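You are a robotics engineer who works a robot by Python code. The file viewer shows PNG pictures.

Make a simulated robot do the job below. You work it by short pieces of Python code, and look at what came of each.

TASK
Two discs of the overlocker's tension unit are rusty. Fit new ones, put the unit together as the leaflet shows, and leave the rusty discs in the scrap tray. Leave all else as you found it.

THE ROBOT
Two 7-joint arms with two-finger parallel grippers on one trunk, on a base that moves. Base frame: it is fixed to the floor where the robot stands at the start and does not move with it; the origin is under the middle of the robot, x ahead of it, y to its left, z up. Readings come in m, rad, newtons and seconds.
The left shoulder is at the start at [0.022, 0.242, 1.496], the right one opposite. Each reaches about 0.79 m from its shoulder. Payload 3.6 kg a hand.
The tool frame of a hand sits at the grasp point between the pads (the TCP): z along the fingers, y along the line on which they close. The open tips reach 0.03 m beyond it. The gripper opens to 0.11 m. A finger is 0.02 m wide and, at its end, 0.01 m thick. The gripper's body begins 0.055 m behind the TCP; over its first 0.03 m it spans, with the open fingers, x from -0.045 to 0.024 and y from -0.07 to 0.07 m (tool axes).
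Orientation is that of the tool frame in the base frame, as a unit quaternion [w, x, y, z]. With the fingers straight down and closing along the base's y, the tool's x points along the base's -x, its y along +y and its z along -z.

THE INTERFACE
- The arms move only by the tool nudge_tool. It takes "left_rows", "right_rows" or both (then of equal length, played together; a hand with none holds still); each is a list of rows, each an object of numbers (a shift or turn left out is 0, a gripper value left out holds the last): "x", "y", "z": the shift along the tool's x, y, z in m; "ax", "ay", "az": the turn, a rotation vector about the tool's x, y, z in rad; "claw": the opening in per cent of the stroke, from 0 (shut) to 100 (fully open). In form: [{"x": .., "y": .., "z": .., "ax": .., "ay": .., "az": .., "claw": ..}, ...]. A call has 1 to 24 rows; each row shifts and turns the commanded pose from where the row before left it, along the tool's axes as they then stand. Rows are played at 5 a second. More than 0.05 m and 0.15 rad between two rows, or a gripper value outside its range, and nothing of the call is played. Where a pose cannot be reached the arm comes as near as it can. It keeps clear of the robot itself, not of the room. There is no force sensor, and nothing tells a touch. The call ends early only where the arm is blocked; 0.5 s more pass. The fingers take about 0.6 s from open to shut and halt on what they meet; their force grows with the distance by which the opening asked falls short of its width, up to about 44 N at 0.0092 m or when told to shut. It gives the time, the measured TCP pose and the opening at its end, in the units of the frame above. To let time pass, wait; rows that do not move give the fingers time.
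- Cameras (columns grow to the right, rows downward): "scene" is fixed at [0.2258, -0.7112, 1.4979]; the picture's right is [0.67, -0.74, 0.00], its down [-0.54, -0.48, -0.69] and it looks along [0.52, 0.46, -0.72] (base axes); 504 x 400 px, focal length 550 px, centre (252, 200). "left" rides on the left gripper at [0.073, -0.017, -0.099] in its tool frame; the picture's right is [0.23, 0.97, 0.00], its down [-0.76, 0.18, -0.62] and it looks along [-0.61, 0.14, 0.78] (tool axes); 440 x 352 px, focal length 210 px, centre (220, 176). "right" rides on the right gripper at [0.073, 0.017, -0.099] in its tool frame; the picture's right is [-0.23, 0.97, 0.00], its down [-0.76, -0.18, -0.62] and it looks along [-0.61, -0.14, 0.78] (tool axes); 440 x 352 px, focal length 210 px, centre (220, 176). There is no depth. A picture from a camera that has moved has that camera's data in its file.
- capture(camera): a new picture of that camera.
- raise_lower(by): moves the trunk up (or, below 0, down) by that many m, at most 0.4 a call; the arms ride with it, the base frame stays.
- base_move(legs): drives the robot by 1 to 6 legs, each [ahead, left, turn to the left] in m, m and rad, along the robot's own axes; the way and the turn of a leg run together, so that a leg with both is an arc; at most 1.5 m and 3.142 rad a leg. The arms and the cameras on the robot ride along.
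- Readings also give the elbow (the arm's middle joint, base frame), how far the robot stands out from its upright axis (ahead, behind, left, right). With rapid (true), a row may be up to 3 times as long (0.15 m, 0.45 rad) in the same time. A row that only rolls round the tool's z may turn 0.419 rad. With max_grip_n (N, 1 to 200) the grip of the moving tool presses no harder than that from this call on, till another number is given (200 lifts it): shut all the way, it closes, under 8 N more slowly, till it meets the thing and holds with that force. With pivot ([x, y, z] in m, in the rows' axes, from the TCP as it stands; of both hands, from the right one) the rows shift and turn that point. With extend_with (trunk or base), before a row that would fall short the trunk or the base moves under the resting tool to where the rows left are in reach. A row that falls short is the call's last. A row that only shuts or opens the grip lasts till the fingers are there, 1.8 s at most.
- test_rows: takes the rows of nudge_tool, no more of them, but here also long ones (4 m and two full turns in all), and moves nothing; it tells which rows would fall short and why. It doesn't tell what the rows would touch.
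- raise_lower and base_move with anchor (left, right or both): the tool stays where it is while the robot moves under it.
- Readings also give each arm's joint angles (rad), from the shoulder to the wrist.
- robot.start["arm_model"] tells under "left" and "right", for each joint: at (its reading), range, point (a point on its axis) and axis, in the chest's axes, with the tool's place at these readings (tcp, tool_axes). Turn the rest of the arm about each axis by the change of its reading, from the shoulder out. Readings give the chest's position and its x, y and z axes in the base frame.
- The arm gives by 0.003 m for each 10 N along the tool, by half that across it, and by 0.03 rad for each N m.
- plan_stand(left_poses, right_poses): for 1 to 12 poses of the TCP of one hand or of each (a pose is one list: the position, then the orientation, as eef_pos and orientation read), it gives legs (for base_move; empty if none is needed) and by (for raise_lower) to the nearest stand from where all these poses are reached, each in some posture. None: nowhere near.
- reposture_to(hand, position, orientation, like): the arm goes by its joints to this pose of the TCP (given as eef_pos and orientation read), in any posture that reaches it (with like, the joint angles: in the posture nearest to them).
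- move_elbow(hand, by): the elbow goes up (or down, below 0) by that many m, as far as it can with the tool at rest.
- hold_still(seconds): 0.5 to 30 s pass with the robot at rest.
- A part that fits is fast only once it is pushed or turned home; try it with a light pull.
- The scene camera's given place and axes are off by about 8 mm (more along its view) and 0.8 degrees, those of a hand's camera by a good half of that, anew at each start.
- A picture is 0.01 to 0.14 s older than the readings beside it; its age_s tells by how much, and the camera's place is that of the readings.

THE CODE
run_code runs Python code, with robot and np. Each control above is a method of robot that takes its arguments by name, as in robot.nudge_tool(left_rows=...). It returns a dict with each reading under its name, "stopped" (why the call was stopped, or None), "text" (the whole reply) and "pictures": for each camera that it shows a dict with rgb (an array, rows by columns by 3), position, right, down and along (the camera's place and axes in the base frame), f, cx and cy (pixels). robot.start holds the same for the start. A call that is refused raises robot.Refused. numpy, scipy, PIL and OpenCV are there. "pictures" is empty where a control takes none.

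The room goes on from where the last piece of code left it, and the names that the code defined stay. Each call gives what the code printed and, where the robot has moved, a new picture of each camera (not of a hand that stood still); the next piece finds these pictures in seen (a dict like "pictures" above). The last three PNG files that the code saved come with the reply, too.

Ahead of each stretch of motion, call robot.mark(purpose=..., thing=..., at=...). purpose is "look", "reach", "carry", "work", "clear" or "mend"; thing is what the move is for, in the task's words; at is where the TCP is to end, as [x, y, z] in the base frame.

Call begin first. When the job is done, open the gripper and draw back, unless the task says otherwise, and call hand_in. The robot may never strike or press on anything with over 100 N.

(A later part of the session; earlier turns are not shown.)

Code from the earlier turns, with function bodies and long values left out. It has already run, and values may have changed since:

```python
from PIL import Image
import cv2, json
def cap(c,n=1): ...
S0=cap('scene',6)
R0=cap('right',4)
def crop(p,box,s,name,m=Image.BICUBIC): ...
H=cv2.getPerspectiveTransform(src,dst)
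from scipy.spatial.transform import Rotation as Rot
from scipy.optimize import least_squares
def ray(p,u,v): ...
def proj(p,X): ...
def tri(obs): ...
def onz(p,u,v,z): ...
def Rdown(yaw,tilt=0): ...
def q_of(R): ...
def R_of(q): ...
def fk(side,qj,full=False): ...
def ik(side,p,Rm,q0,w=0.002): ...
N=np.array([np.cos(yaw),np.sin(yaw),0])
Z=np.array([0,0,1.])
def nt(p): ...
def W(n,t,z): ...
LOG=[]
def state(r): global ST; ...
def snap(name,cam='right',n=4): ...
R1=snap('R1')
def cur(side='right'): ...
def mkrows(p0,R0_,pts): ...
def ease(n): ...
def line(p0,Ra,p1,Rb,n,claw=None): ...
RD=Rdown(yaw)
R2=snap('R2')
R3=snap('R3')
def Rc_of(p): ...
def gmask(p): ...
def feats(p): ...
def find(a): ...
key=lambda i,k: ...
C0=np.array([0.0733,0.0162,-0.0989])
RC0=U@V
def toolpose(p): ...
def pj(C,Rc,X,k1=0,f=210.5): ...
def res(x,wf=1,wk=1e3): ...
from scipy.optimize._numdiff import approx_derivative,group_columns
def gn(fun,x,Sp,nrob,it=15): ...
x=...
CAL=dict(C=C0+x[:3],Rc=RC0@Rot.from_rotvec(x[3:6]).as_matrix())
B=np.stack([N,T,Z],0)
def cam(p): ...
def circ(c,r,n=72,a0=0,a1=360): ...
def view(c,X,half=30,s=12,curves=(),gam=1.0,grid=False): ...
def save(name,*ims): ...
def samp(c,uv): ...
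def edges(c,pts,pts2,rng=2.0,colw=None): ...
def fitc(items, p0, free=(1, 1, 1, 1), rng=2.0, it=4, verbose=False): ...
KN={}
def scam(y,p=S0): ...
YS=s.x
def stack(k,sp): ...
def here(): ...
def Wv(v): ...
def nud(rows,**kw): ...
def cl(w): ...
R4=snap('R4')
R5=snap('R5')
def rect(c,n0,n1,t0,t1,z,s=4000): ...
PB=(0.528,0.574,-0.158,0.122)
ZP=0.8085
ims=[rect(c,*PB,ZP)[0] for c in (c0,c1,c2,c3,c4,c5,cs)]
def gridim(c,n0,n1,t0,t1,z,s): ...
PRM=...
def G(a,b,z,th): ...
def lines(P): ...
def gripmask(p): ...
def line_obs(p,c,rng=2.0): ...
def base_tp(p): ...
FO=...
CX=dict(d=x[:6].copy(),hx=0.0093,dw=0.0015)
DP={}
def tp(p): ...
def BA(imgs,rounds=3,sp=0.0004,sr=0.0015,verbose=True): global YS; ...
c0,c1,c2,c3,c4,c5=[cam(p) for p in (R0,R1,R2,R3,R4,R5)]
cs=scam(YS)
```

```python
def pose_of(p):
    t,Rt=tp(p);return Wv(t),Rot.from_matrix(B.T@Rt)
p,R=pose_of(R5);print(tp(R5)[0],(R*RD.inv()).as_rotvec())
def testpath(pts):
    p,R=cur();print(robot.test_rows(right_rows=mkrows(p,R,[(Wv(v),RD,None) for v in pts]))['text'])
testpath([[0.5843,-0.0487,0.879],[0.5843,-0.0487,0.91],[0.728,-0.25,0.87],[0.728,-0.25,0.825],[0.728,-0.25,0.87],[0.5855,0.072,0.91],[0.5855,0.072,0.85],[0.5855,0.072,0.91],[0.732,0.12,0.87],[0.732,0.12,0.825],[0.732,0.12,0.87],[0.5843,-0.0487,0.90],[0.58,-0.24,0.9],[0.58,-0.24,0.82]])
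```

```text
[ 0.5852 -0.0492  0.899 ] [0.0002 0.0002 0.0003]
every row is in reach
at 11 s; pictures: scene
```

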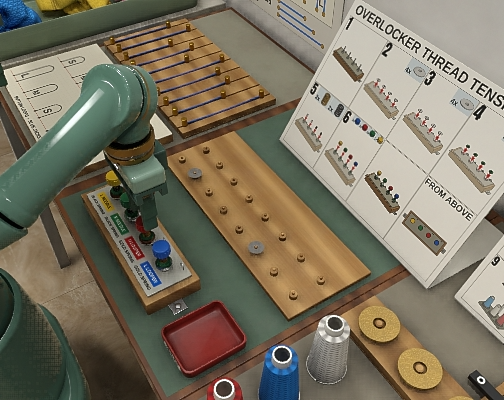

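```python
def refine(p,sp=0.0005,sr=0.0015,quiet=False):
    t,Rt=base_tp(p);d=np.zeros(6)
    for rd in range(3):
        DP[p['name']]=d;i,e,nn=line_obs(p,cam(p),3.0 if rd==0 else 1.3);X=lines(PRM)[0][i]
        for it in range(4):
            def f(d):
                DP[p['name']]=d;return np.r_[((proj(cam(p),X)-e)*nn).sum(1)/0.35,d[:3]/sp,d[3:]/sr]
            r_=f(d);J=approx_derivative(f,d,abs_step=1e-6,method='2-point');w=np.ones(len(r_));w[:len(i)]=1/(1+(r_[:len(i)]/(0.8 if rd else 2))**2)
            A=J.T@(J*w[:,None]);d=d-np.linalg.solve(A,J.T@(w*r_))
    DP[p['name']]=d;t,Rt=tp(p)
    if not quiet: print(p['name'],'tcp',(t*1000).round(2),'tip',((t+Rt[:,2]*0.03)*1000).round(2),'rot',((Rot.from_matrix(Rt)*Rdown(0).inv()).as_rotvec()*1000).round(1),'corr',(d*1000).round(1),'n',len(i),'med',(np.median(np.abs(r_[:len(i)]))*.35).round(2))
    return cam(p)
def look(name):
    global LP,LC
    LP=snap(name);LC=refine(LP);return LC
def go(target,n,claw=None,R1=None,extra=(),**kw):
    p,R=pose_of(LP)
    return nud(mkrows(p,R,line(p,R,Wv(target),R1 or RD,n,claw))+list(extra),**kw)
LP=R5
robot.mark(purpose='reach',thing='red knob',at=W(0.5843,-0.0487,0.879).tolist())
go([0.5843,-0.0487,0.879],4)
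c=look('R6');kr=np.array([0.5843,-0.0487])
sp=[(0.8595,0.0125),(0.847,0.0125),(0.822,0.013)]
save('a.png',view(c,[*kr,0.85],(55,45),10,stack(kr,sp),gam=.7))
```

```text
at [586.2 -48.9 880.2] rot [-0.  2.  0.] w 0.0378 stop None ['t: 12.3'] q [0.129, 0.077, 0.045, 1.927, 2.133, 2.632, 2.033] chest z 1.2893
R6 tcp [585.16 -48.17 878.47] tip [585.12 -48.12 848.47] rot [1.8 1.4 0.4] corr [ 0.6 -0.1  0.5  0.8  1.1  0.1] n 255 med 0.1
at 12 s; pictures: scene, right, a.png
```

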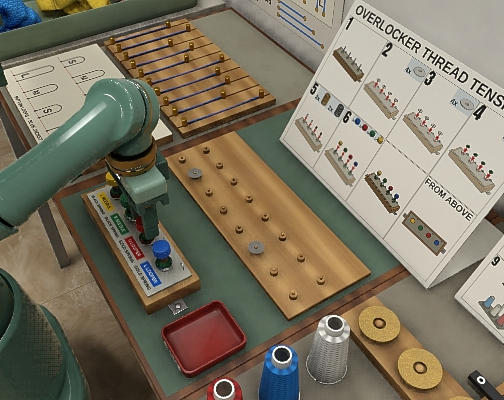

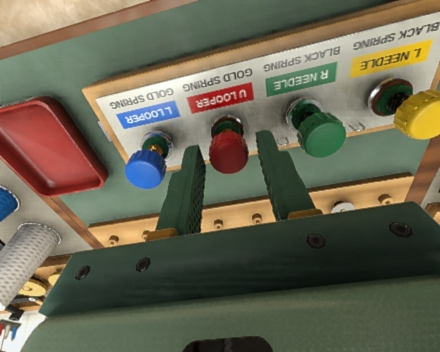

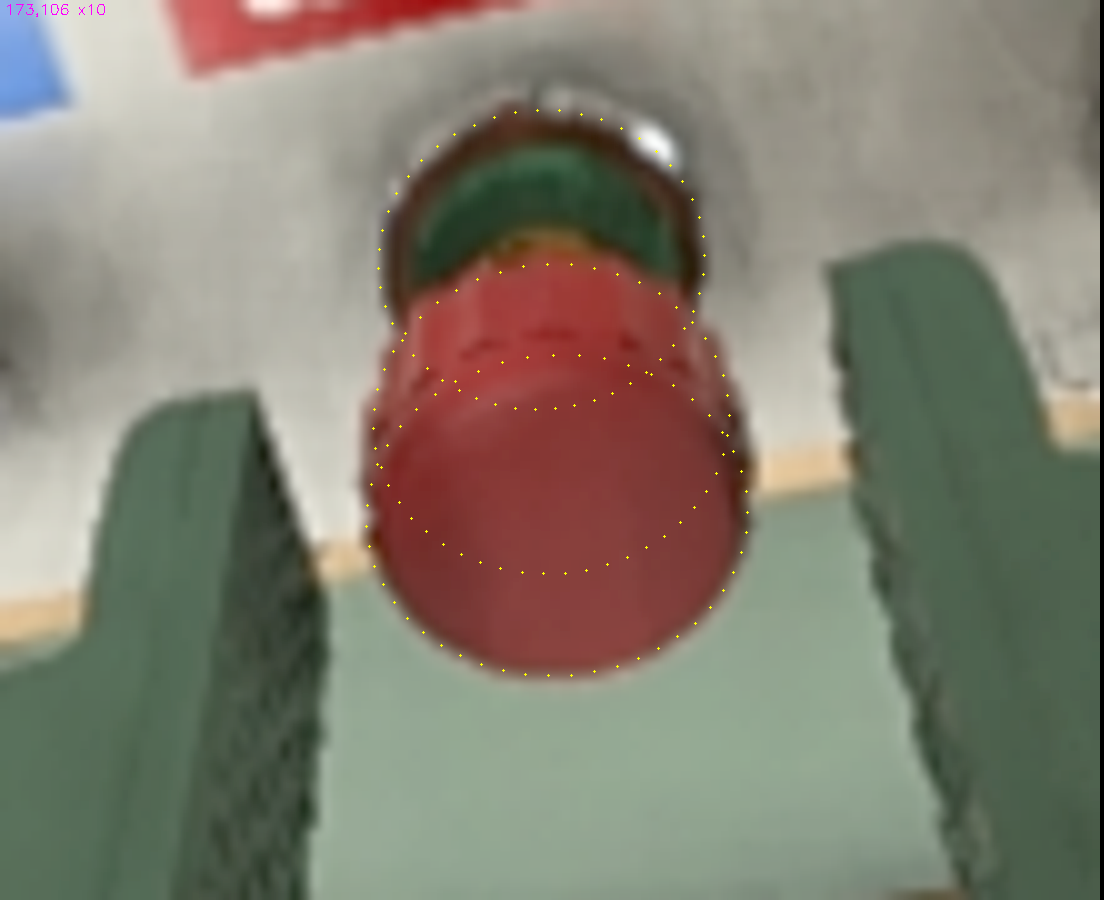

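```python
robot.mark(purpose='work',thing='red knob: pull it off its post',at=W(0.5843,-0.0487,0.886).tolist())
nud([dict(claw=0,x=0.0007,y=-0.0005),dict(claw=0),dict(claw=0),dict(claw=0),dict(claw=0),dict(z=-0.002),dict(z=-0.0025),dict(z=-0.0025)],max_grip_n=25)
c=look('R7')
save('a.png',view(c,[*kr,0.85],(55,45),10,stack(kr,sp),gam=.7))
```

```text
at [583.9 -48.2 882.3] rot [-2. -0.  0.] w 0.026 stop None ['t: 14.9'] q [0.124, 0.084, 0.04, 1.941, 2.121, 2.649, 2.026] chest z 1.2905
R7 tcp [584.24 -48.59 880.48] tip [584.21 -48.64 850.48] rot [-1.9  0.9  0.6] corr [-0.  -0.6  0.1 -0.2 -0.2 -0.6] n 262 med 0.1
at 15 s; pictures: scene, right, a.png
```

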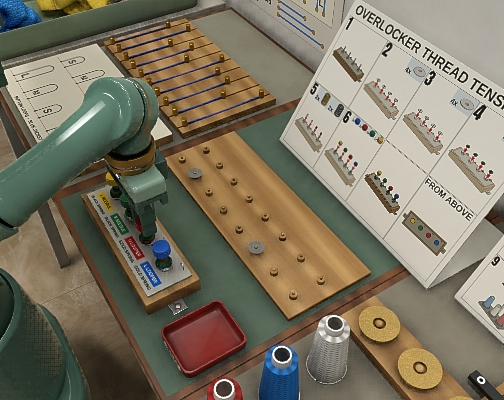

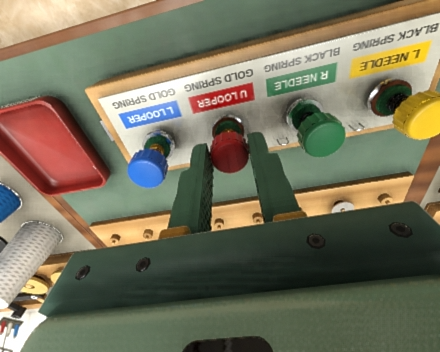

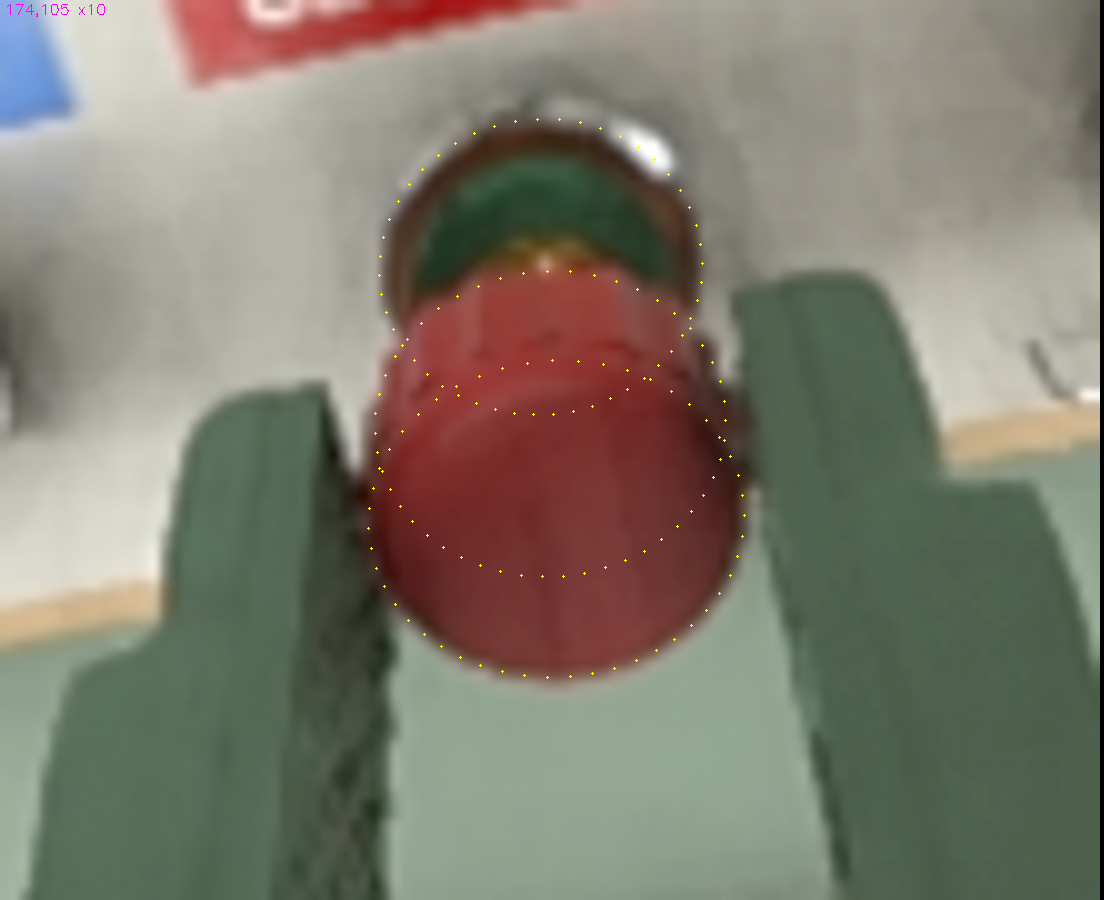

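```python
nud([dict(claw=0),dict(z=-0.0015),dict(z=-0.0015),dict(z=-0.002)],max_grip_n=44)
c=look('R8')
save('a.png',view(c,[*kr,0.85],(55,45),10,stack(kr,sp),gam=.7))
```

```text
at [584.  -49.6 881.8] rot [-3.  4.  0.] w 0.0258 stop None ['t: 15.9'] q [0.124, 0.087, 0.035, 1.944, 2.115, 2.665, 2.021] chest z 1.2894
R8 tcp [584.27 -48.64 881.01] tip [584.19 -48.65 851.01] rot [-0.4  2.7  0.4] corr [-0.1 -0.   0.7  0.5  1.3  1.9] n 263 med 0.1
at 16 s; pictures: scene, a.png
```

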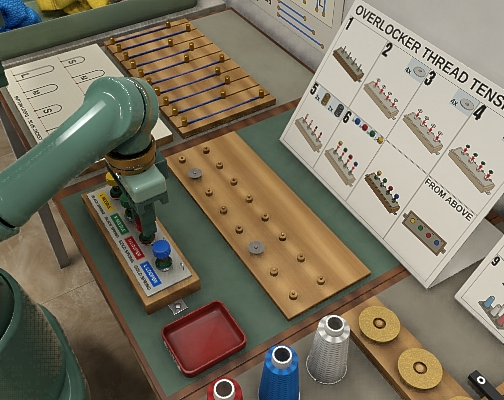

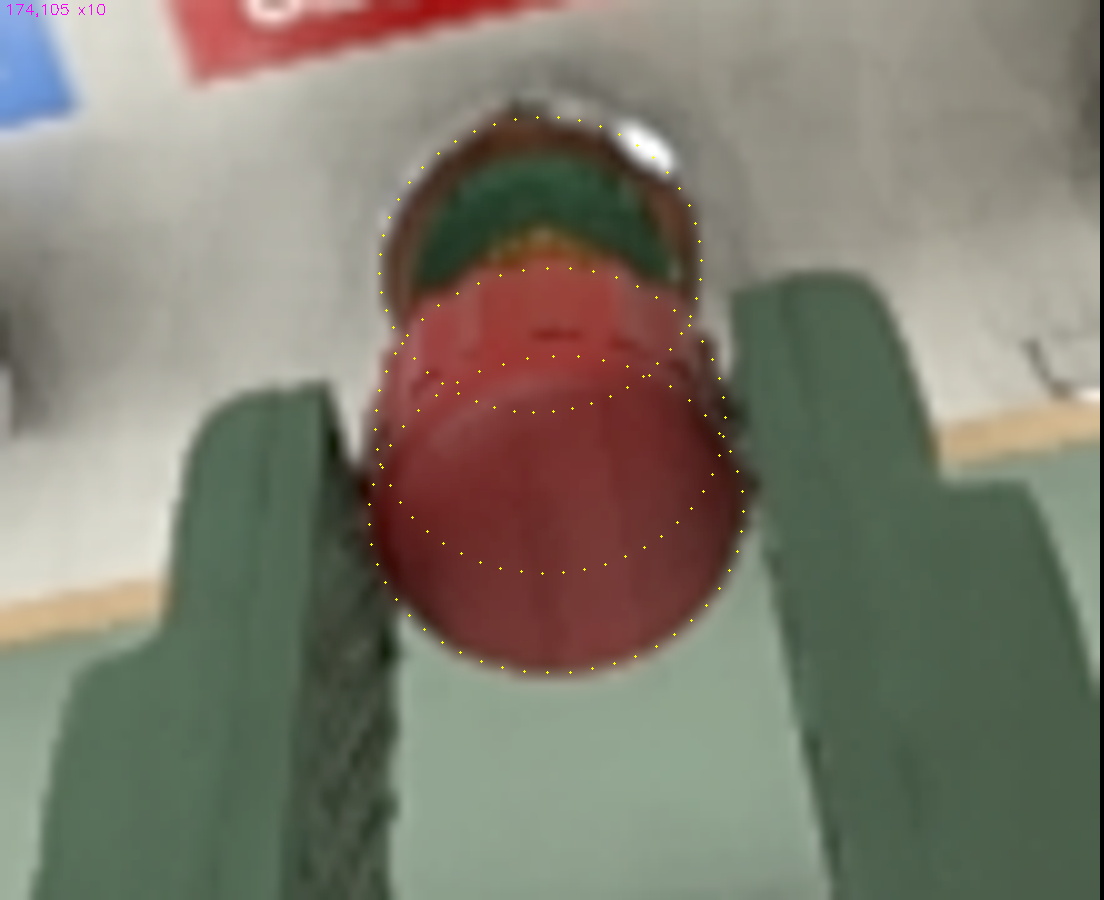

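```python
import re
ch=np.array(ST['chest position']);CA=np.array(ST['chest axes']);print(ch,CA)
sh=ch+CA.T@np.array([0.0195,-0.2416,0.0003])
p,R=pose_of(LP)
for d in ([0,0,0.3],[0,0,0.5],[-0.3,0,0.3],[-0.4,0,0],[-0.45,0,-0.2],[-0.6,0,-0.2],[-0.4,0,-0.1],[-0.2,0,0.1]):
    t=robot.test_rows(right_rows=[dict(x=d[0],y=d[1],z=d[2])])['text']
    m=re.search(r'short by ([\d.]+) m and ([\d.]+)',t)
    wr=p+R.apply(np.array(d)+[0,0,-0.19]);print(d,m and m.groups(),np.linalg.norm(wr-sh).round(4),m and (np.linalg.norm(wr-sh)-float(m.group(1))).round(4),((wr-sh)/np.linalg.norm(wr-sh))[2].round(2))
w=cv2.warpPerspective(S0['rgb'],np.diag([2.,2,1])@np.array([[1,0,-380],[0,1,-500],[0,0,1.]])@H,(1500,800),flags=cv2.INTER_CUBIC);Image.fromarray(w).save('a.png')
```

```text
[0.2954 0.152  1.2894] [[ 0.9621 -0.2627 -0.073 ]
 [ 0.2635  0.9647  0.0011]
 [ 0.0702 -0.0203  0.9973]]
[0, 0, 0.3] None 0.6086 None -0.85
[0, 0, 0.5] ('0.201', '0.0') 0.7854 0.5844 -0.91
[-0.3, 0, 0.3] ('0.203', '0.0') 0.8081 0.6051 -0.64
[-0.4, 0, 0] ('0.156', '0.0') 0.7533 0.5973 -0.29
[-0.45, 0, -0.2] ('0.19', '0.0') 0.7718 0.5818 -0.02
[-0.6, 0, -0.2] ('0.349', '0.0') 0.9216 0.5726 -0.02
[-0.4, 0, -0.1] ('0.14', '0.0') 0.7309 0.5909 -0.16
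[-0.2, 0, 0.1] ('0.004', '0.0') 0.6102 0.6062 -0.52
at 16 s; pictures: scene, a.png
```

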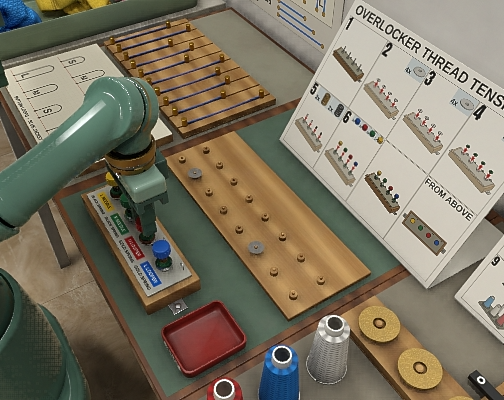

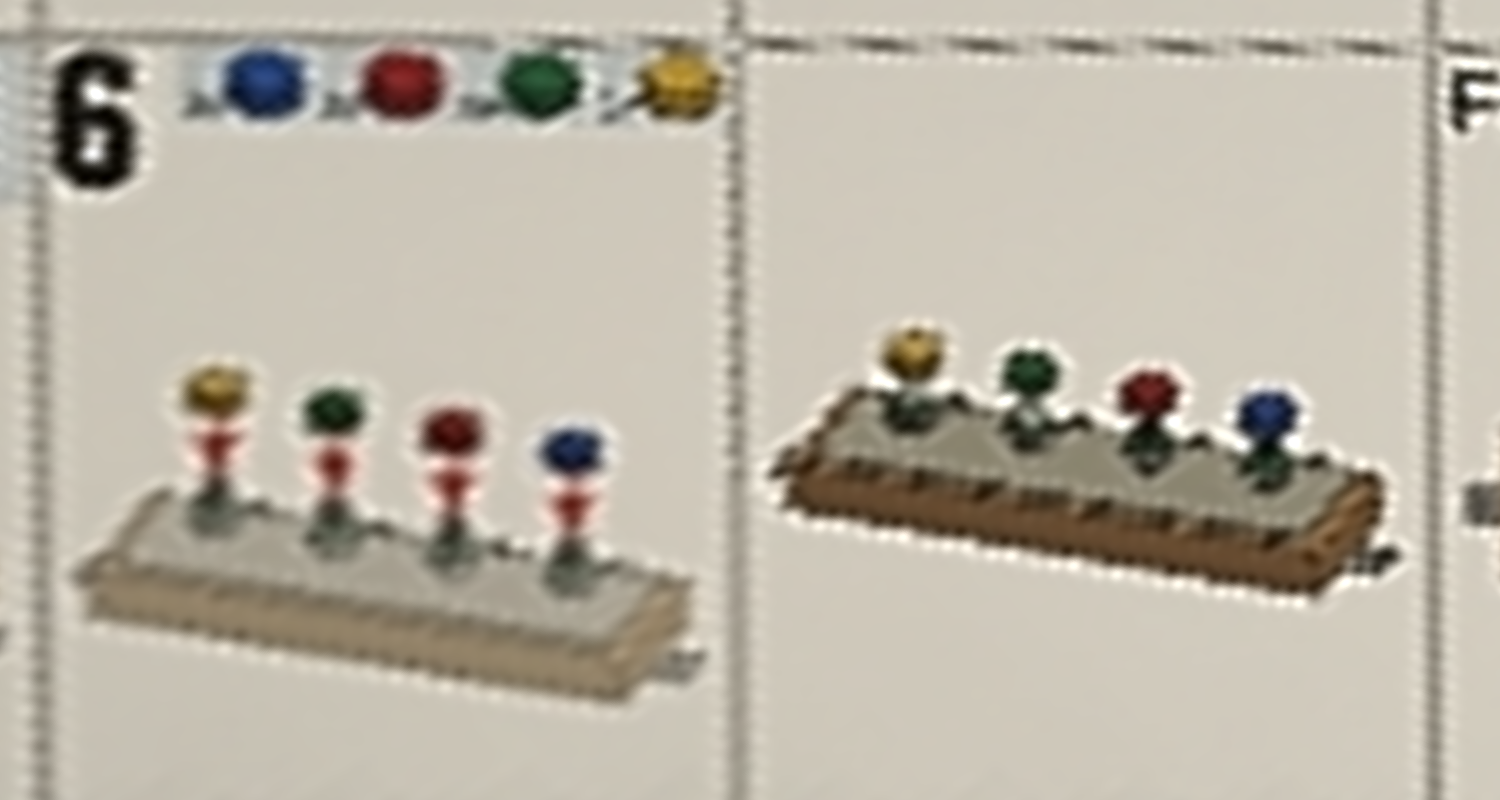

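```python
def probe():
    ch=np.array(ST['chest position']);CA=np.array(ST['chest axes']);sh=ch+CA.T@np.array([0.0195,-0.2416,0.0003]);p,R=pose_of(LP)
    w0=p+R.apply([0,0,-0.19])
    for el in (0,-30,-55,-70):
        u=N*np.cos(np.radians(el))+Z*np.sin(np.radians(el))
        d=R.inv().apply(sh+u*0.615-w0)
        t=robot.test_rows(right_rows=[dict(x=d[0],y=d[1],z=d[2])])['text']
        m=re.search(r'short by ([\d.]+) m and ([\d.]+)',t);print(el,m.groups() if m else t)
probe()
```

```text
0 ('0.013', '0.0')
-30 ('0.008', '0.0')
-55 ('0.008', '0.0')
-70 ('0.007', '0.0')
at 16 s; pictures: scene
```

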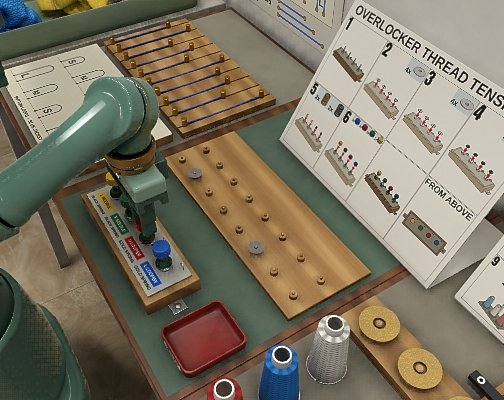

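```python
rows=[dict(z=0.004),dict(z=0.003,az=-0.05),dict(az=-0.12),dict(az=-0.15),dict(az=-0.12),dict(az=-0.06)]
print(robot.test_rows(right_rows=[dict(az=-0.4)]*14)['text'])
robot.mark(purpose='work',thing='red knob: turn it loose',at=W(0.5843,-0.0487,0.883).tolist())
r=nud(rows,max_grip_n=30);print(r['text'])
c=look('R9')
save('a.png',view(c,[*kr,0.85],(55,45),10,stack(kr,sp),gam=.7))
```

```text
every row is in reach
at [585.9 -48.8 882.9] rot [  1.  -6. 500.] w 0.0258 stop None ['t: 17.5'] q [0.126, 0.213, -0.054, 1.944, 2.318, 2.595, 1.723] chest z 1.2894
t: 17.5
left_eef_pos: [0.5959, 0.2918, 0.9251]
left_orientation: [-0.001, 0.133, 0.991, 0.0]
left_gripper_width: 0.1102
left_joint angles: [0.824, 0.983, -1.365, 2.323, 1.497, -1.834, 1.89]
left_elbow: [0.5757, 0.5829, 1.1503]
right_eef_pos: [0.5523, -0.2017, 0.8829]
right_orientation: [0.003, -0.116, 0.993, 0.0]
right_gripper_width: 0.0258
right_joint angles: [0.126, 0.213, -0.054, 1.944, 2.318, 2.595, 1.723]
right_elbow: [0.2752, -0.1595, 0.9841]
right joints allow a turn about the tool's z of: [1.222, -5.236]
trunk travel left (down, up): [-0.404, 0.359]
robot x, y, heading: [0.2716, 0.1614, -0.269]
stands out: [0.425, 0.325, 0.552, 0.363]
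chest position: [0.2957, 0.1528, 1.2894]
chest axes: [[0.9622, -0.2628, -0.0715], [0.2634, 0.9647, -0.0001], [0.069, -0.0187, 0.9974]]
R9 tcp [584.34 -48.98 881.72] tip [584.39 -48.85 851.72] rot [  3.9  -2.6 499.4] corr [-0.6 -0.8 -0.2  1.7  1.3 -0.3] n 287 med 0.1
at 17 s; pictures: scene, right, a.png
```

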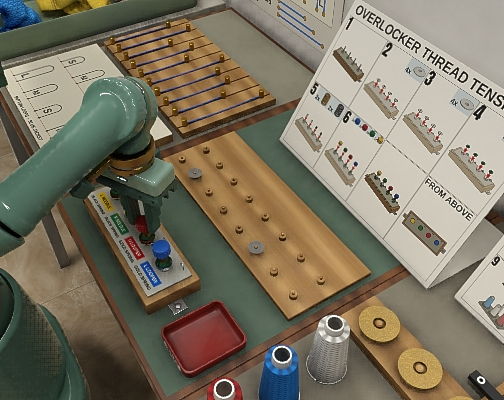

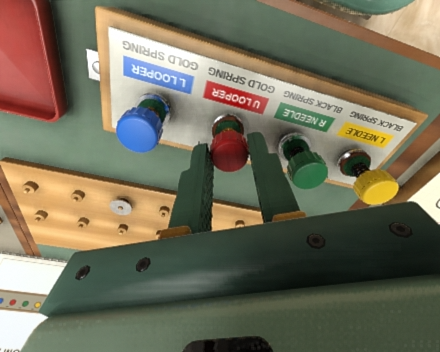

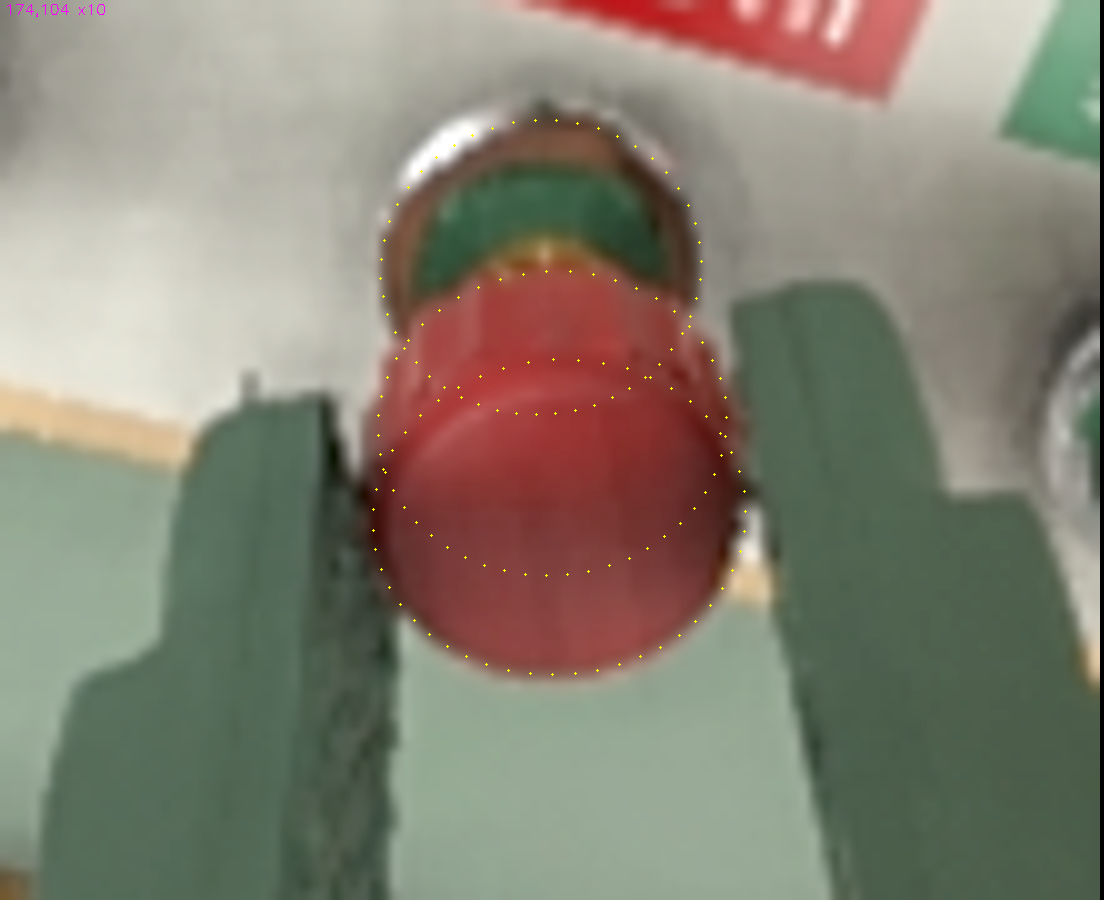

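```python
a=[0.12,0.28,0.38,0.38,0.28,0.13]
rows=[dict(az=-v,z=-0.0013*v) for v in a]
r=nud(rows);print([l for l in r['text'].split('\n') if 'allow' in l])
c=look('R10')
save('a.png',view(c,[*kr,0.85],(55,45),10,stack(kr,sp),gam=.7))
```

```text
at [583.3 -48.7 881.8] rot [  -2.   -0. 2069.] w 0.0258 stop None ['t: 19.0'] q [0.152, 0.407, -0.216, 1.943, 2.635, 2.447, 0.482] chest z 1.2907
["right joints allow a turn about the tool's z of: [2.094, -3.665]"]
R10 tcp [584.46 -48.76 881.89] tip [584.45 -48.76 851.89] rot [   0.5    0.4 2067.4] corr [ 2.4  0.6 -0.4 -0.4  3.3 -0. ] n 163 med 0.14
at 19 s; pictures: scene, right, a.png
```

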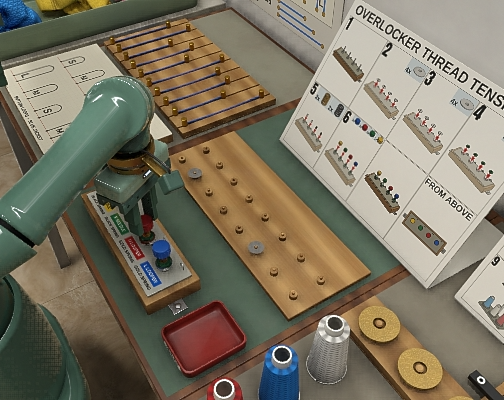

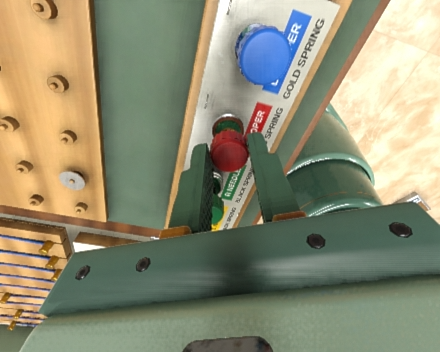

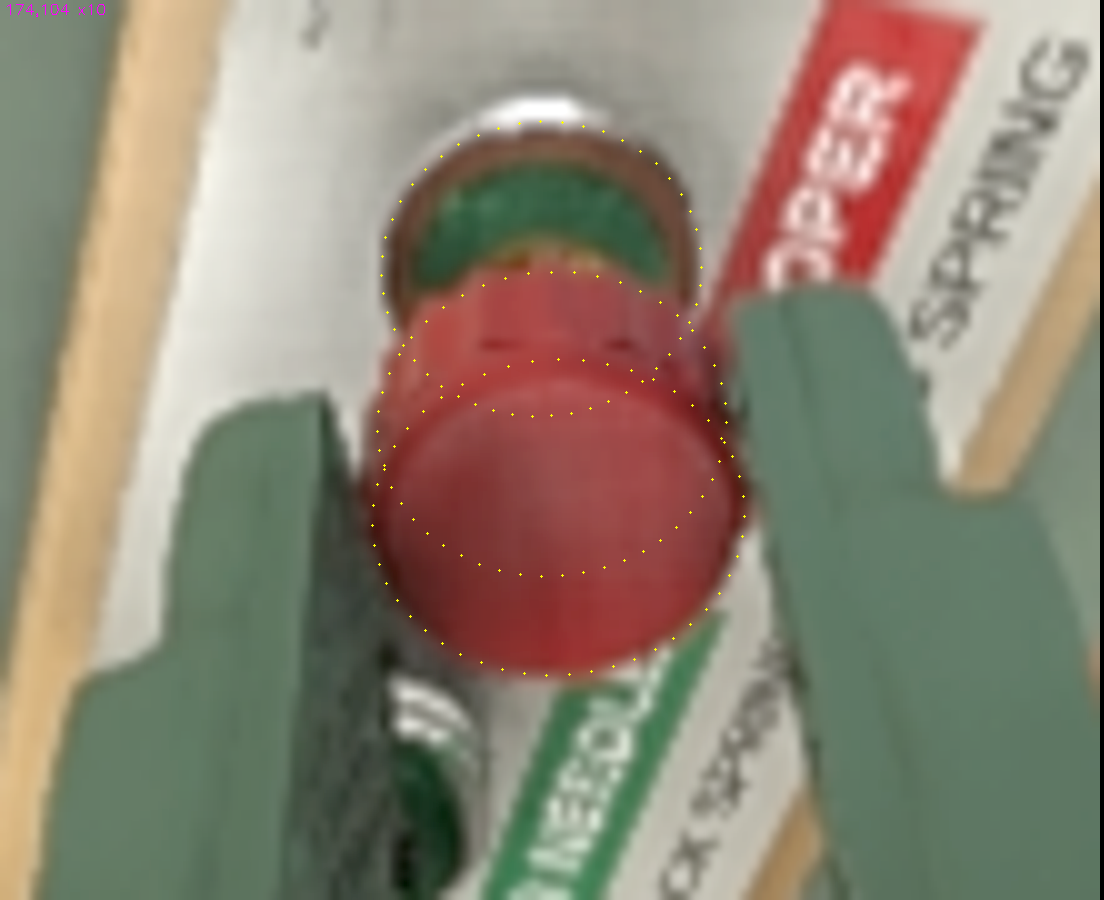

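```python
byname={p['name']:p for p in LOG}
def knobz(p,k=kr):
    c=cam(p);t,Rt=tp(p);a=np.degrees(np.arctan2(-Rt[1,0],-Rt[0,0]))
    f=fitc([(c,a-45,a+45)],[*k,0.8595,0.0125],(0,0,1,0));g=fitc([(c,a+180-40,a+180+40)],[*k,0.846,0.0125],(0,0,1,0),rng=1.5)
    d=fitc([(c,a+180-50,a+180+50)],[*k,0.8255,0.0105],(0,0,1,0),rng=1.5)
    print(p['name'],'top',round(f[2]*1000,2),'bottom',round(g[2]*1000,2),'washer',round(d[2]*1000,2),'tcp z',round(t[2]*1000,2))
for n_ in('R4','R5','R6','R7','R8','R9','R10'): knobz(byname[n_])
S10=snap('S10','scene')
save('a.png',view(scam(YS,S0),[*kr,0.837],(16,24),20,gam=.6),view(scam(YS,S10),[*kr,0.837],(16,24),20,gam=.6))
```

```text
R4 top 859.81 bottom 844.62 washer 823.86 tcp z 898.01
R5 top 859.81 bottom 845.12 washer 823.99 tcp z 898.96
R6 top 859.9 bottom 845.13 washer 823.26 tcp z 878.47
R7 top 859.96 bottom 845.64 washer 823.55 tcp z 880.48
R8 top 859.9 bottom 845.61 washer 823.5 tcp z 881.01
R9 top 859.99 bottom 844.99 washer 823.53 tcp z 881.72
R10 top 859.92 bottom 844.77 washer 823.33 tcp z 881.89
at 19 s; pictures: a.png
```

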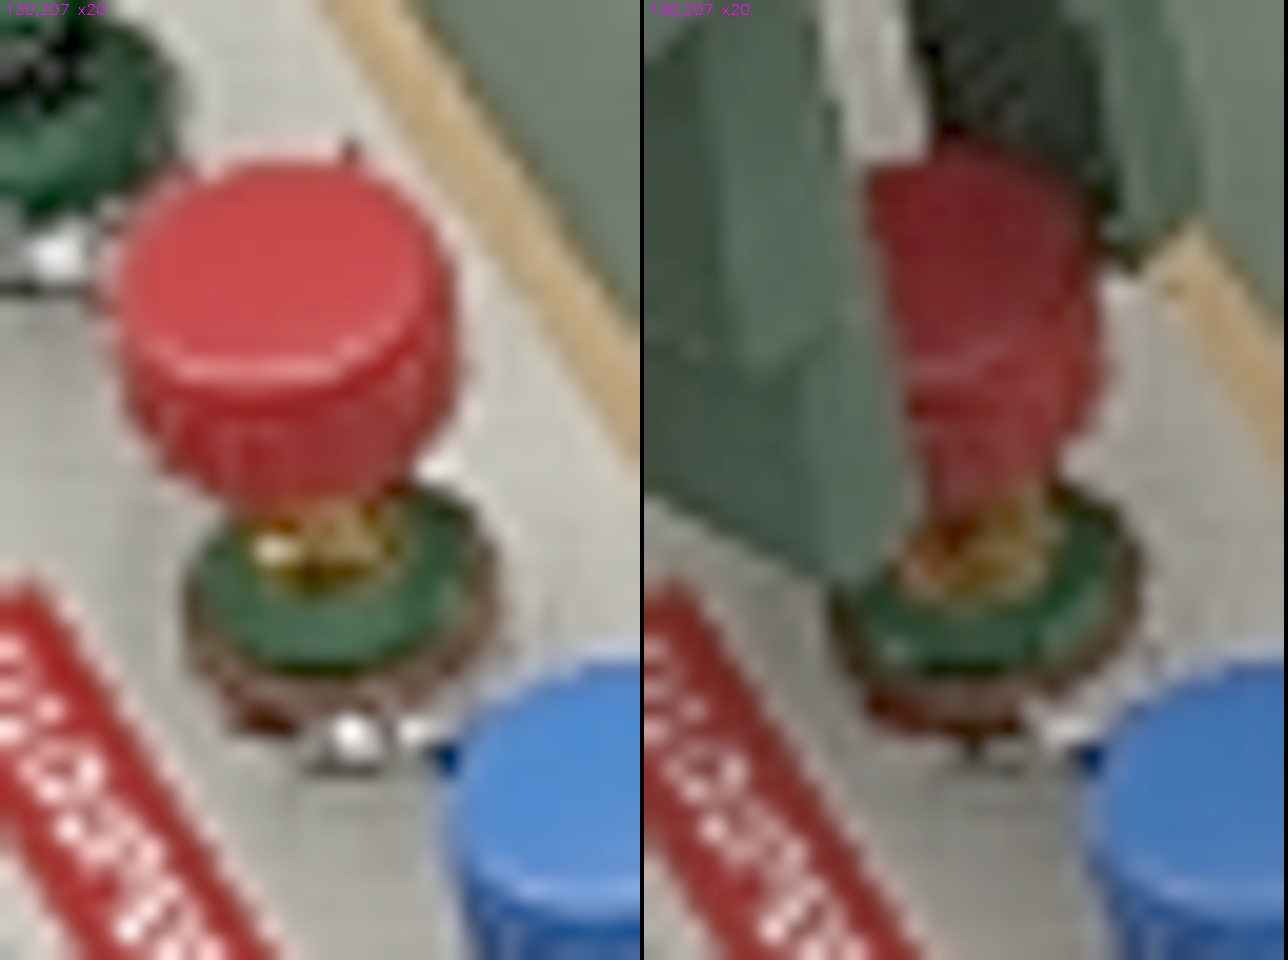

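```python
probe()
a=[0.12,0.28,0.4,0.4,0.4,0.4,0.4,0.4,0.28,0.12]
rows=[dict(az=-v,z=-0.0005*v) for v in a]
r=nud(rows);print([l for l in r['text'].split('\n') if 'allow' in l])
c=look('R11');knobz(LP)
save('a.png',view(c,[*kr,0.85],(55,45),10,stack(kr,sp),gam=.7))
```

```text
0 ('0.013', '0.0')
-30 ('0.01', '0.0')
-55 ('0.011', '0.0')
-70 ('0.011', '0.0')
at [584.2 -49.9 884. ] rot [    2.    -2. -1016.] w 0.0258 stop None ['t: 21.3'] q [0.173, 0.48, -0.279, 1.944, 2.758, 2.382, -2.597] chest z 1.2911
["right joints allow a turn about the tool's z of: [2.443, -0.524]"]
R11 tcp [584.5  -48.71 882.65] tip [584.54 -48.67 852.65] rot [    2.1    -0.5 -1015.6] corr [-0.1  1.6  0.3  1.  -1.  -2.2] n 166 med 0.11
R11 top 860.81 bottom 846.08 washer 823.96 tcp z 882.65
at 21 s; pictures: scene, right, a.png
```

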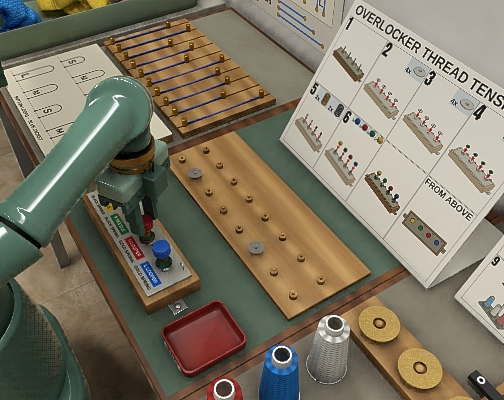

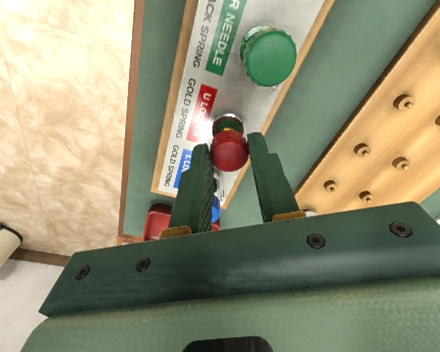

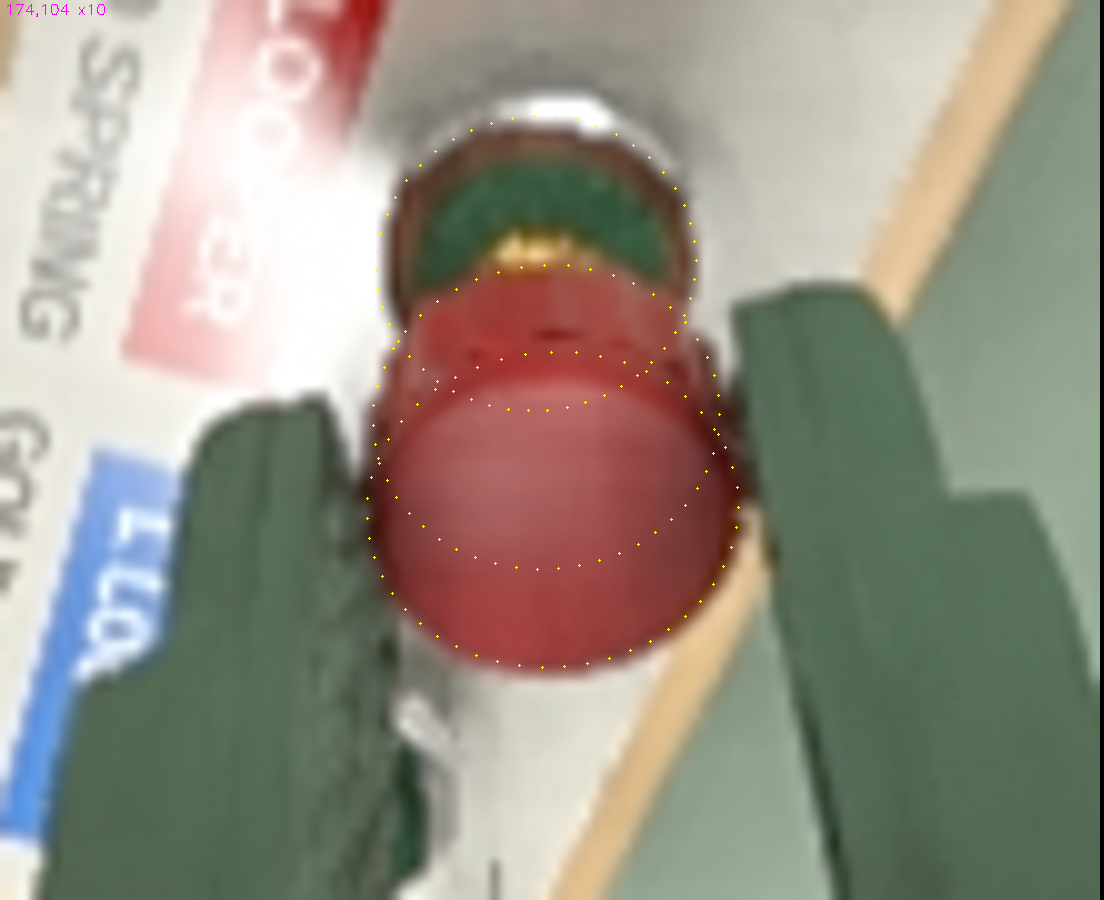

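```python
byname={p['name']:p for p in LOG}
BA([R0]+[byname[f'R{i}'] for i in range(1,12)],rounds=2,sp=0.0006)
for i in range(4,12): knobz(byname[f'R{i}'])
for i in range(4,12): print(i,(tp(byname[f'R{i}'])[0]+tp(byname[f'R{i}'])[1][:,2]*0.026)*1000)
S11=snap('S11','scene')
save('a.png',*[view(scam(YS,s_),[*kr,0.84],(12,18),18,gam=.6) for s_ in (S0,S10,S11)])
```

```text
cal [ 3.21 -4.6   0.9  11.05 -3.87  5.15  9.42  2.06  5.54 11.73 -8.93  7.38  6.56  0.27] 
sd [0.26 0.17 0.4  0.75 1.09 1.23 0.08 0.25 1.26 1.22 1.35 0.89 1.44 1.3 ] 
med 0.1015147247017795 3729 fing [ 0.57 -0.47 -0.13 -0.2  -0.11 -0.03  0.06  0.11  0.39  0.06 -0.    0.1  -0.    0.21 -0.18  0.1  -0.31  0.11  0.36  0.17]
{'th': np.float64(10.82), 'zp': np.float64(810.92), 'zm': np.float64(778.12), 'zb': np.float64(786.4), 'zk': np.float64(804.97), 'pa0': np.float64(539.27), 'pa1': np.float64(613.08), 'pb0': np.float64(-143.86), 'pb1': np.float64(106.67), 'la0': np.float64(554.02), 'la1': np.float64(567.34), 'lb': np.float64(-48.81), 'ls': np.float64(60.3), 'lw': np.float64(25.17), 'ka1': np.float64(621.24), 'ma0': np.float64(498.85), 'mb0': np.float64(-282.99), 'mb1': np.float64(155.04), 'ba0': np.float64(702.48), 'ba1': np.float64(863.08), 'bb0': np.float64(-274.5), 'bb1': np.float64(147.38), 'thb': np.float64(10.64), 'thm': np.float64(10.6)}
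right0 [-0.2   0.17 -0.17  0.48 -0.02  0.47]
R1 [-0.37 -0.44  0.22 -0.51  0.38 -0.26]
R2 [-0.08  0.34 -0.64 -0.65  0.23  0.12]
R3 [-0.43  0.19  0.15 -1.12  0.87  1.  ]
R4 [ 0.23 -0.08 -0.03 -1.13 -0.12  0.11]
R5 [ 0.26 -0.77 -0.32 -1.09 -1.1  -0.19]
R6 [ 0.54 -0.15  0.46  0.24  1.14  0.13]
R7 [-0.14 -0.73  0.1  -0.78 -0.31 -0.41]
R8 [-0.16 -0.08  0.65 -0.3   1.42  2.05]
R9 [-0.76 -0.61 -0.32  1.1   0.11 -0.27]
R10 [ 1.57  1.01 -0.28  0.5   2.25  0.05]
R11 [-0.5   1.08  0.22  0.85 -0.69 -2.24]
R4 top 859.62 bottom 843.72 washer 823.27 tcp z 897.94
R5 top 859.66 bottom 844.46 washer 823.39 tcp z 898.88
R6 top 859.91 bottom 844.87 washer 822.74 tcp z 878.43
R7 top 859.95 bottom 845.17 washer 823.03 tcp z 880.45
R8 top 859.9 bottom 845.25 washer 822.9 tcp z 880.97
R9 top 859.99 bottom 844.84 washer 823.09 tcp z 881.64
R10 top 861.14 bottom 846.07 washer 824.98 tcp z 881.98
R11 top 861.28 bottom 844.89 washer 824.43 tcp z 882.59
4 [584.7916 -49.372  871.9395]
5 [585.1325 -49.2991 872.8773]
6 [585.0516 -48.2297 852.426 ]
7 [584.1292 -48.7435 854.4464]
8 [584.1349 -48.7458 854.9694]
9 [584.243  -48.6511 855.6368]
10 [583.5966 -48.3088 855.9846]
11 [584.1459 -49.2297 856.588 ]
at 21 s; pictures: a.png
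```

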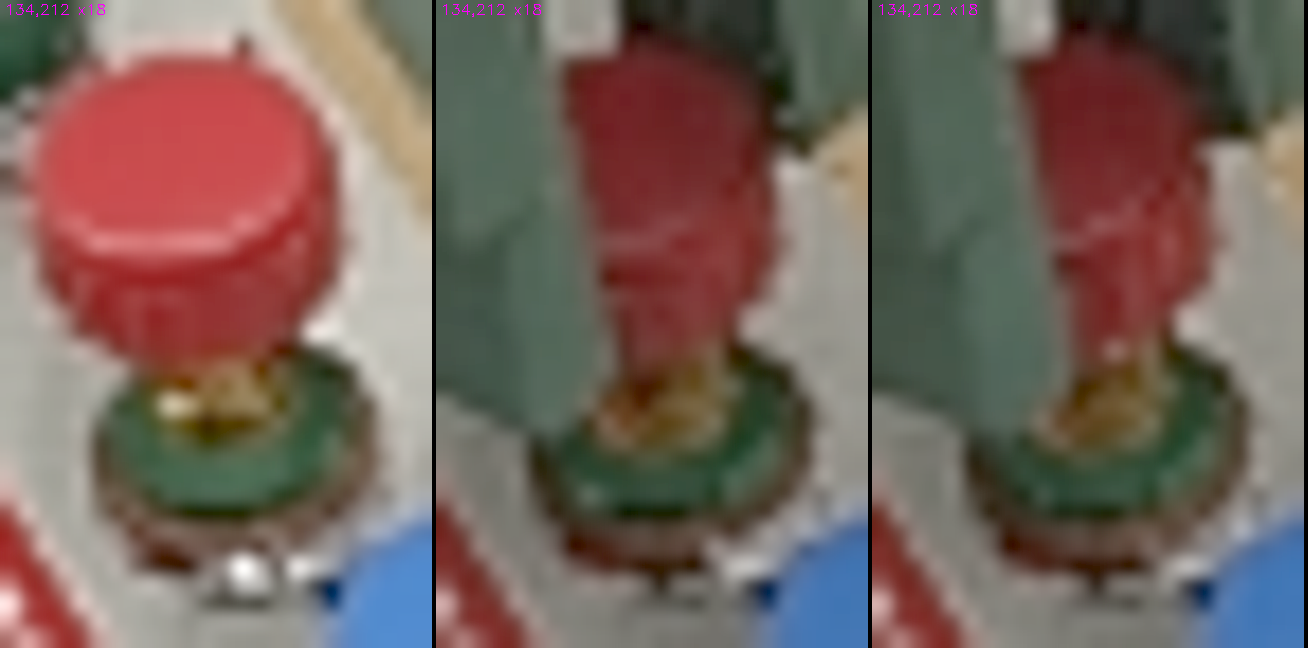

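```python
def shift(pa,pb,box,ch=None):
    u,v=np.meshgrid(np.arange(box[0],box[2])+.5,np.arange(box[1],box[3])+.5);uv=np.stack([u,v],-1).reshape(-1,2)
    A=samp(pa,uv)
    def f(y): return ((samp(pb,uv+y[:2])*y[2]+y[3])-A).ravel()
    return least_squares(f,[0.01,0.01,1,0],loss='soft_l1',f_scale=5,diff_step=None).x
print('knob right edge',shift(S10,S11,(149,220,154,230)),'knob lower',shift(S10,S11,(145,227,153,232)),'top',shift(S10,S11,(142,212,151,218)))
print('finger tip',shift(S10,S11,(133,230,141,238)),'washer',shift(S10,S11,(143,237,156,244)))
print('px per mm',proj(cs,[*kr,0.861])-proj(cs,[*kr,0.86]))
for a_,b_ in(('R7','R8'),('R8','R9'),('R9','R10'),('R10','R11')): print(a_,b_,shift(byname[a_],byname[b_],(222,168,236,176)),shift(byname[a_],byname[b_],(220,126,237,134)))
for i in range(7,12):
    p=byname[f'R{i}'];c=dict(position=np.array([1,-1,-1])*0+CAL['C']*[-1,1,-1],right=CAL['Rc'][:,0]*[-1,1,-1],down=CAL['Rc'][:,1]*[-1,1,-1],along=CAL['Rc'][:,2]*[-1,1,-1],f=210.5,cx=220.,cy=176.,rgb=p['rgb'])
    f=fitc([(c,-50,50,(-1,1,1))],[0,0,-0.021,0.0125],(0,1,1,0));print(i,f*1000,(tp(p)[0][2]+f[2])*1000)
```

```text
knob right edge [ 0.0755 -0.4732  1.011  -1.8897] knob lower [-0.0245 -0.0868  0.8946  1.4389] top [ 0.0673 -0.2022  0.9705  1.5095]
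finger tip [ 0.2164 -0.0943  0.9144  4.5978] washer [ 0.1352  0.0341  1.0376 -2.179 ]
px per mm [-0.0885 -0.4362]
R7 R8 [-0.1278 -0.4724  1.0146  1.154 ] [-0.0597 -0.4174  0.9857 -0.4241]
R8 R9 [ -0.3483  -0.6941   1.0643 -13.8037] [-0.1122 -0.4425  0.8911 -6.5522]
R9 R10 [ 0.3575 -0.3026  0.8762 26.1217] [ 0.191  -0.0514  0.984  -2.1662]
R10 R11 [-0.6717 -0.1105  0.5083  7.9684] [-0.4691 -0.3495  0.6644 17.241 ]
7 [  0.    0.  -21.   12.5] 859.4463154637824
8 [  0.    0.  -21.   12.5] 859.9693277793078
9 [  0.    0.  -21.   12.5] 860.6364797063314
10 [  0.       0.7898 -17.305   12.5   ] 864.6796152881784
11 [  0.      -0.1791 -19.1295  12.5   ] 863.458466856445
at 21 s; pictures: none, as the robot has not moved
```

```python
def spin(total,dz=0.0,vmax=0.41):
    # rows for a turn about tool z (az>0: clockwise from above)
    s=np.sign(total);A=abs(total);ramp=[0.15,0.3]
    n=int(np.ceil((A-0.9)/vmax));a=ramp+[(A-0.9)/n]*n+ramp[::-1]
    return [dict(az=float(s*v),z=float(dz*v/A)) for v in a]
for tot in (5.6,5.8,6.0):
    print(tot,robot.test_rows(right_rows=[dict(z=0.005)]+spin(tot))['text'])
print(robot.test_rows(right_rows=[dict(az=-0.1)]*7)['text'])
```

```text
5.6 every row is in reach
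5.8 every row is in reach
6.0 every row is in reach
right hand would fall short: row 6, 7 (row 6: joint 5, 7 at its end (1 is at the shoulder); short by 0.001 m and 0.087 rad; another posture of the arm reaches the last pose; with extend_with the robot looks for a place from which the rows are in reach)
at 21 s; pictures: scene
```

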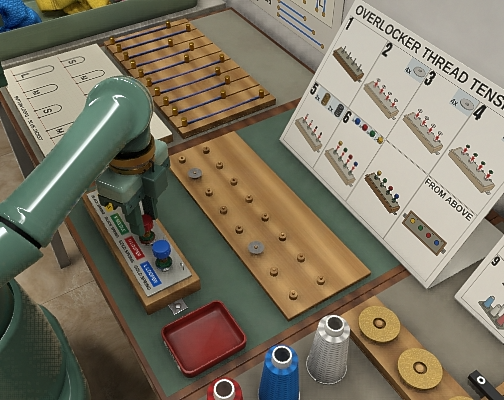

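```python
robot.mark(purpose='work',thing='red knob: unscrew it',at=W(0.5843,-0.0487,0.880).tolist())
rows=[dict(z=0.004),dict(claw=cl(0.035))]+spin(5.8,0.003)
r=nud(rows);c=look('R12');knobz(LP)
save('a.png',view(c,[*kr,0.85],(55,45),10,stack(kr,sp),gam=.7))
```

```text
at [582.  -48.3 880.3] rot [  -3.   -5. -534.] w 0.0348 stop None ['t: 25.4'] q [0.145, -0.117, 0.194, 1.937, 1.92, 2.618, 2.354] chest z 1.29
R12 tcp [583.63 -47.99 879.99] tip [583.69 -48.11 849.99] rot [  -3.2   -3.1 -535.6] corr [-0.5  0.1 -1.  -0.6  1.  -0.6] n 205 med 0.1
R12 top 860.94 bottom 846.01 washer 823.31 tcp z 879.99
at 25 s; pictures: scene, right, a.png
```

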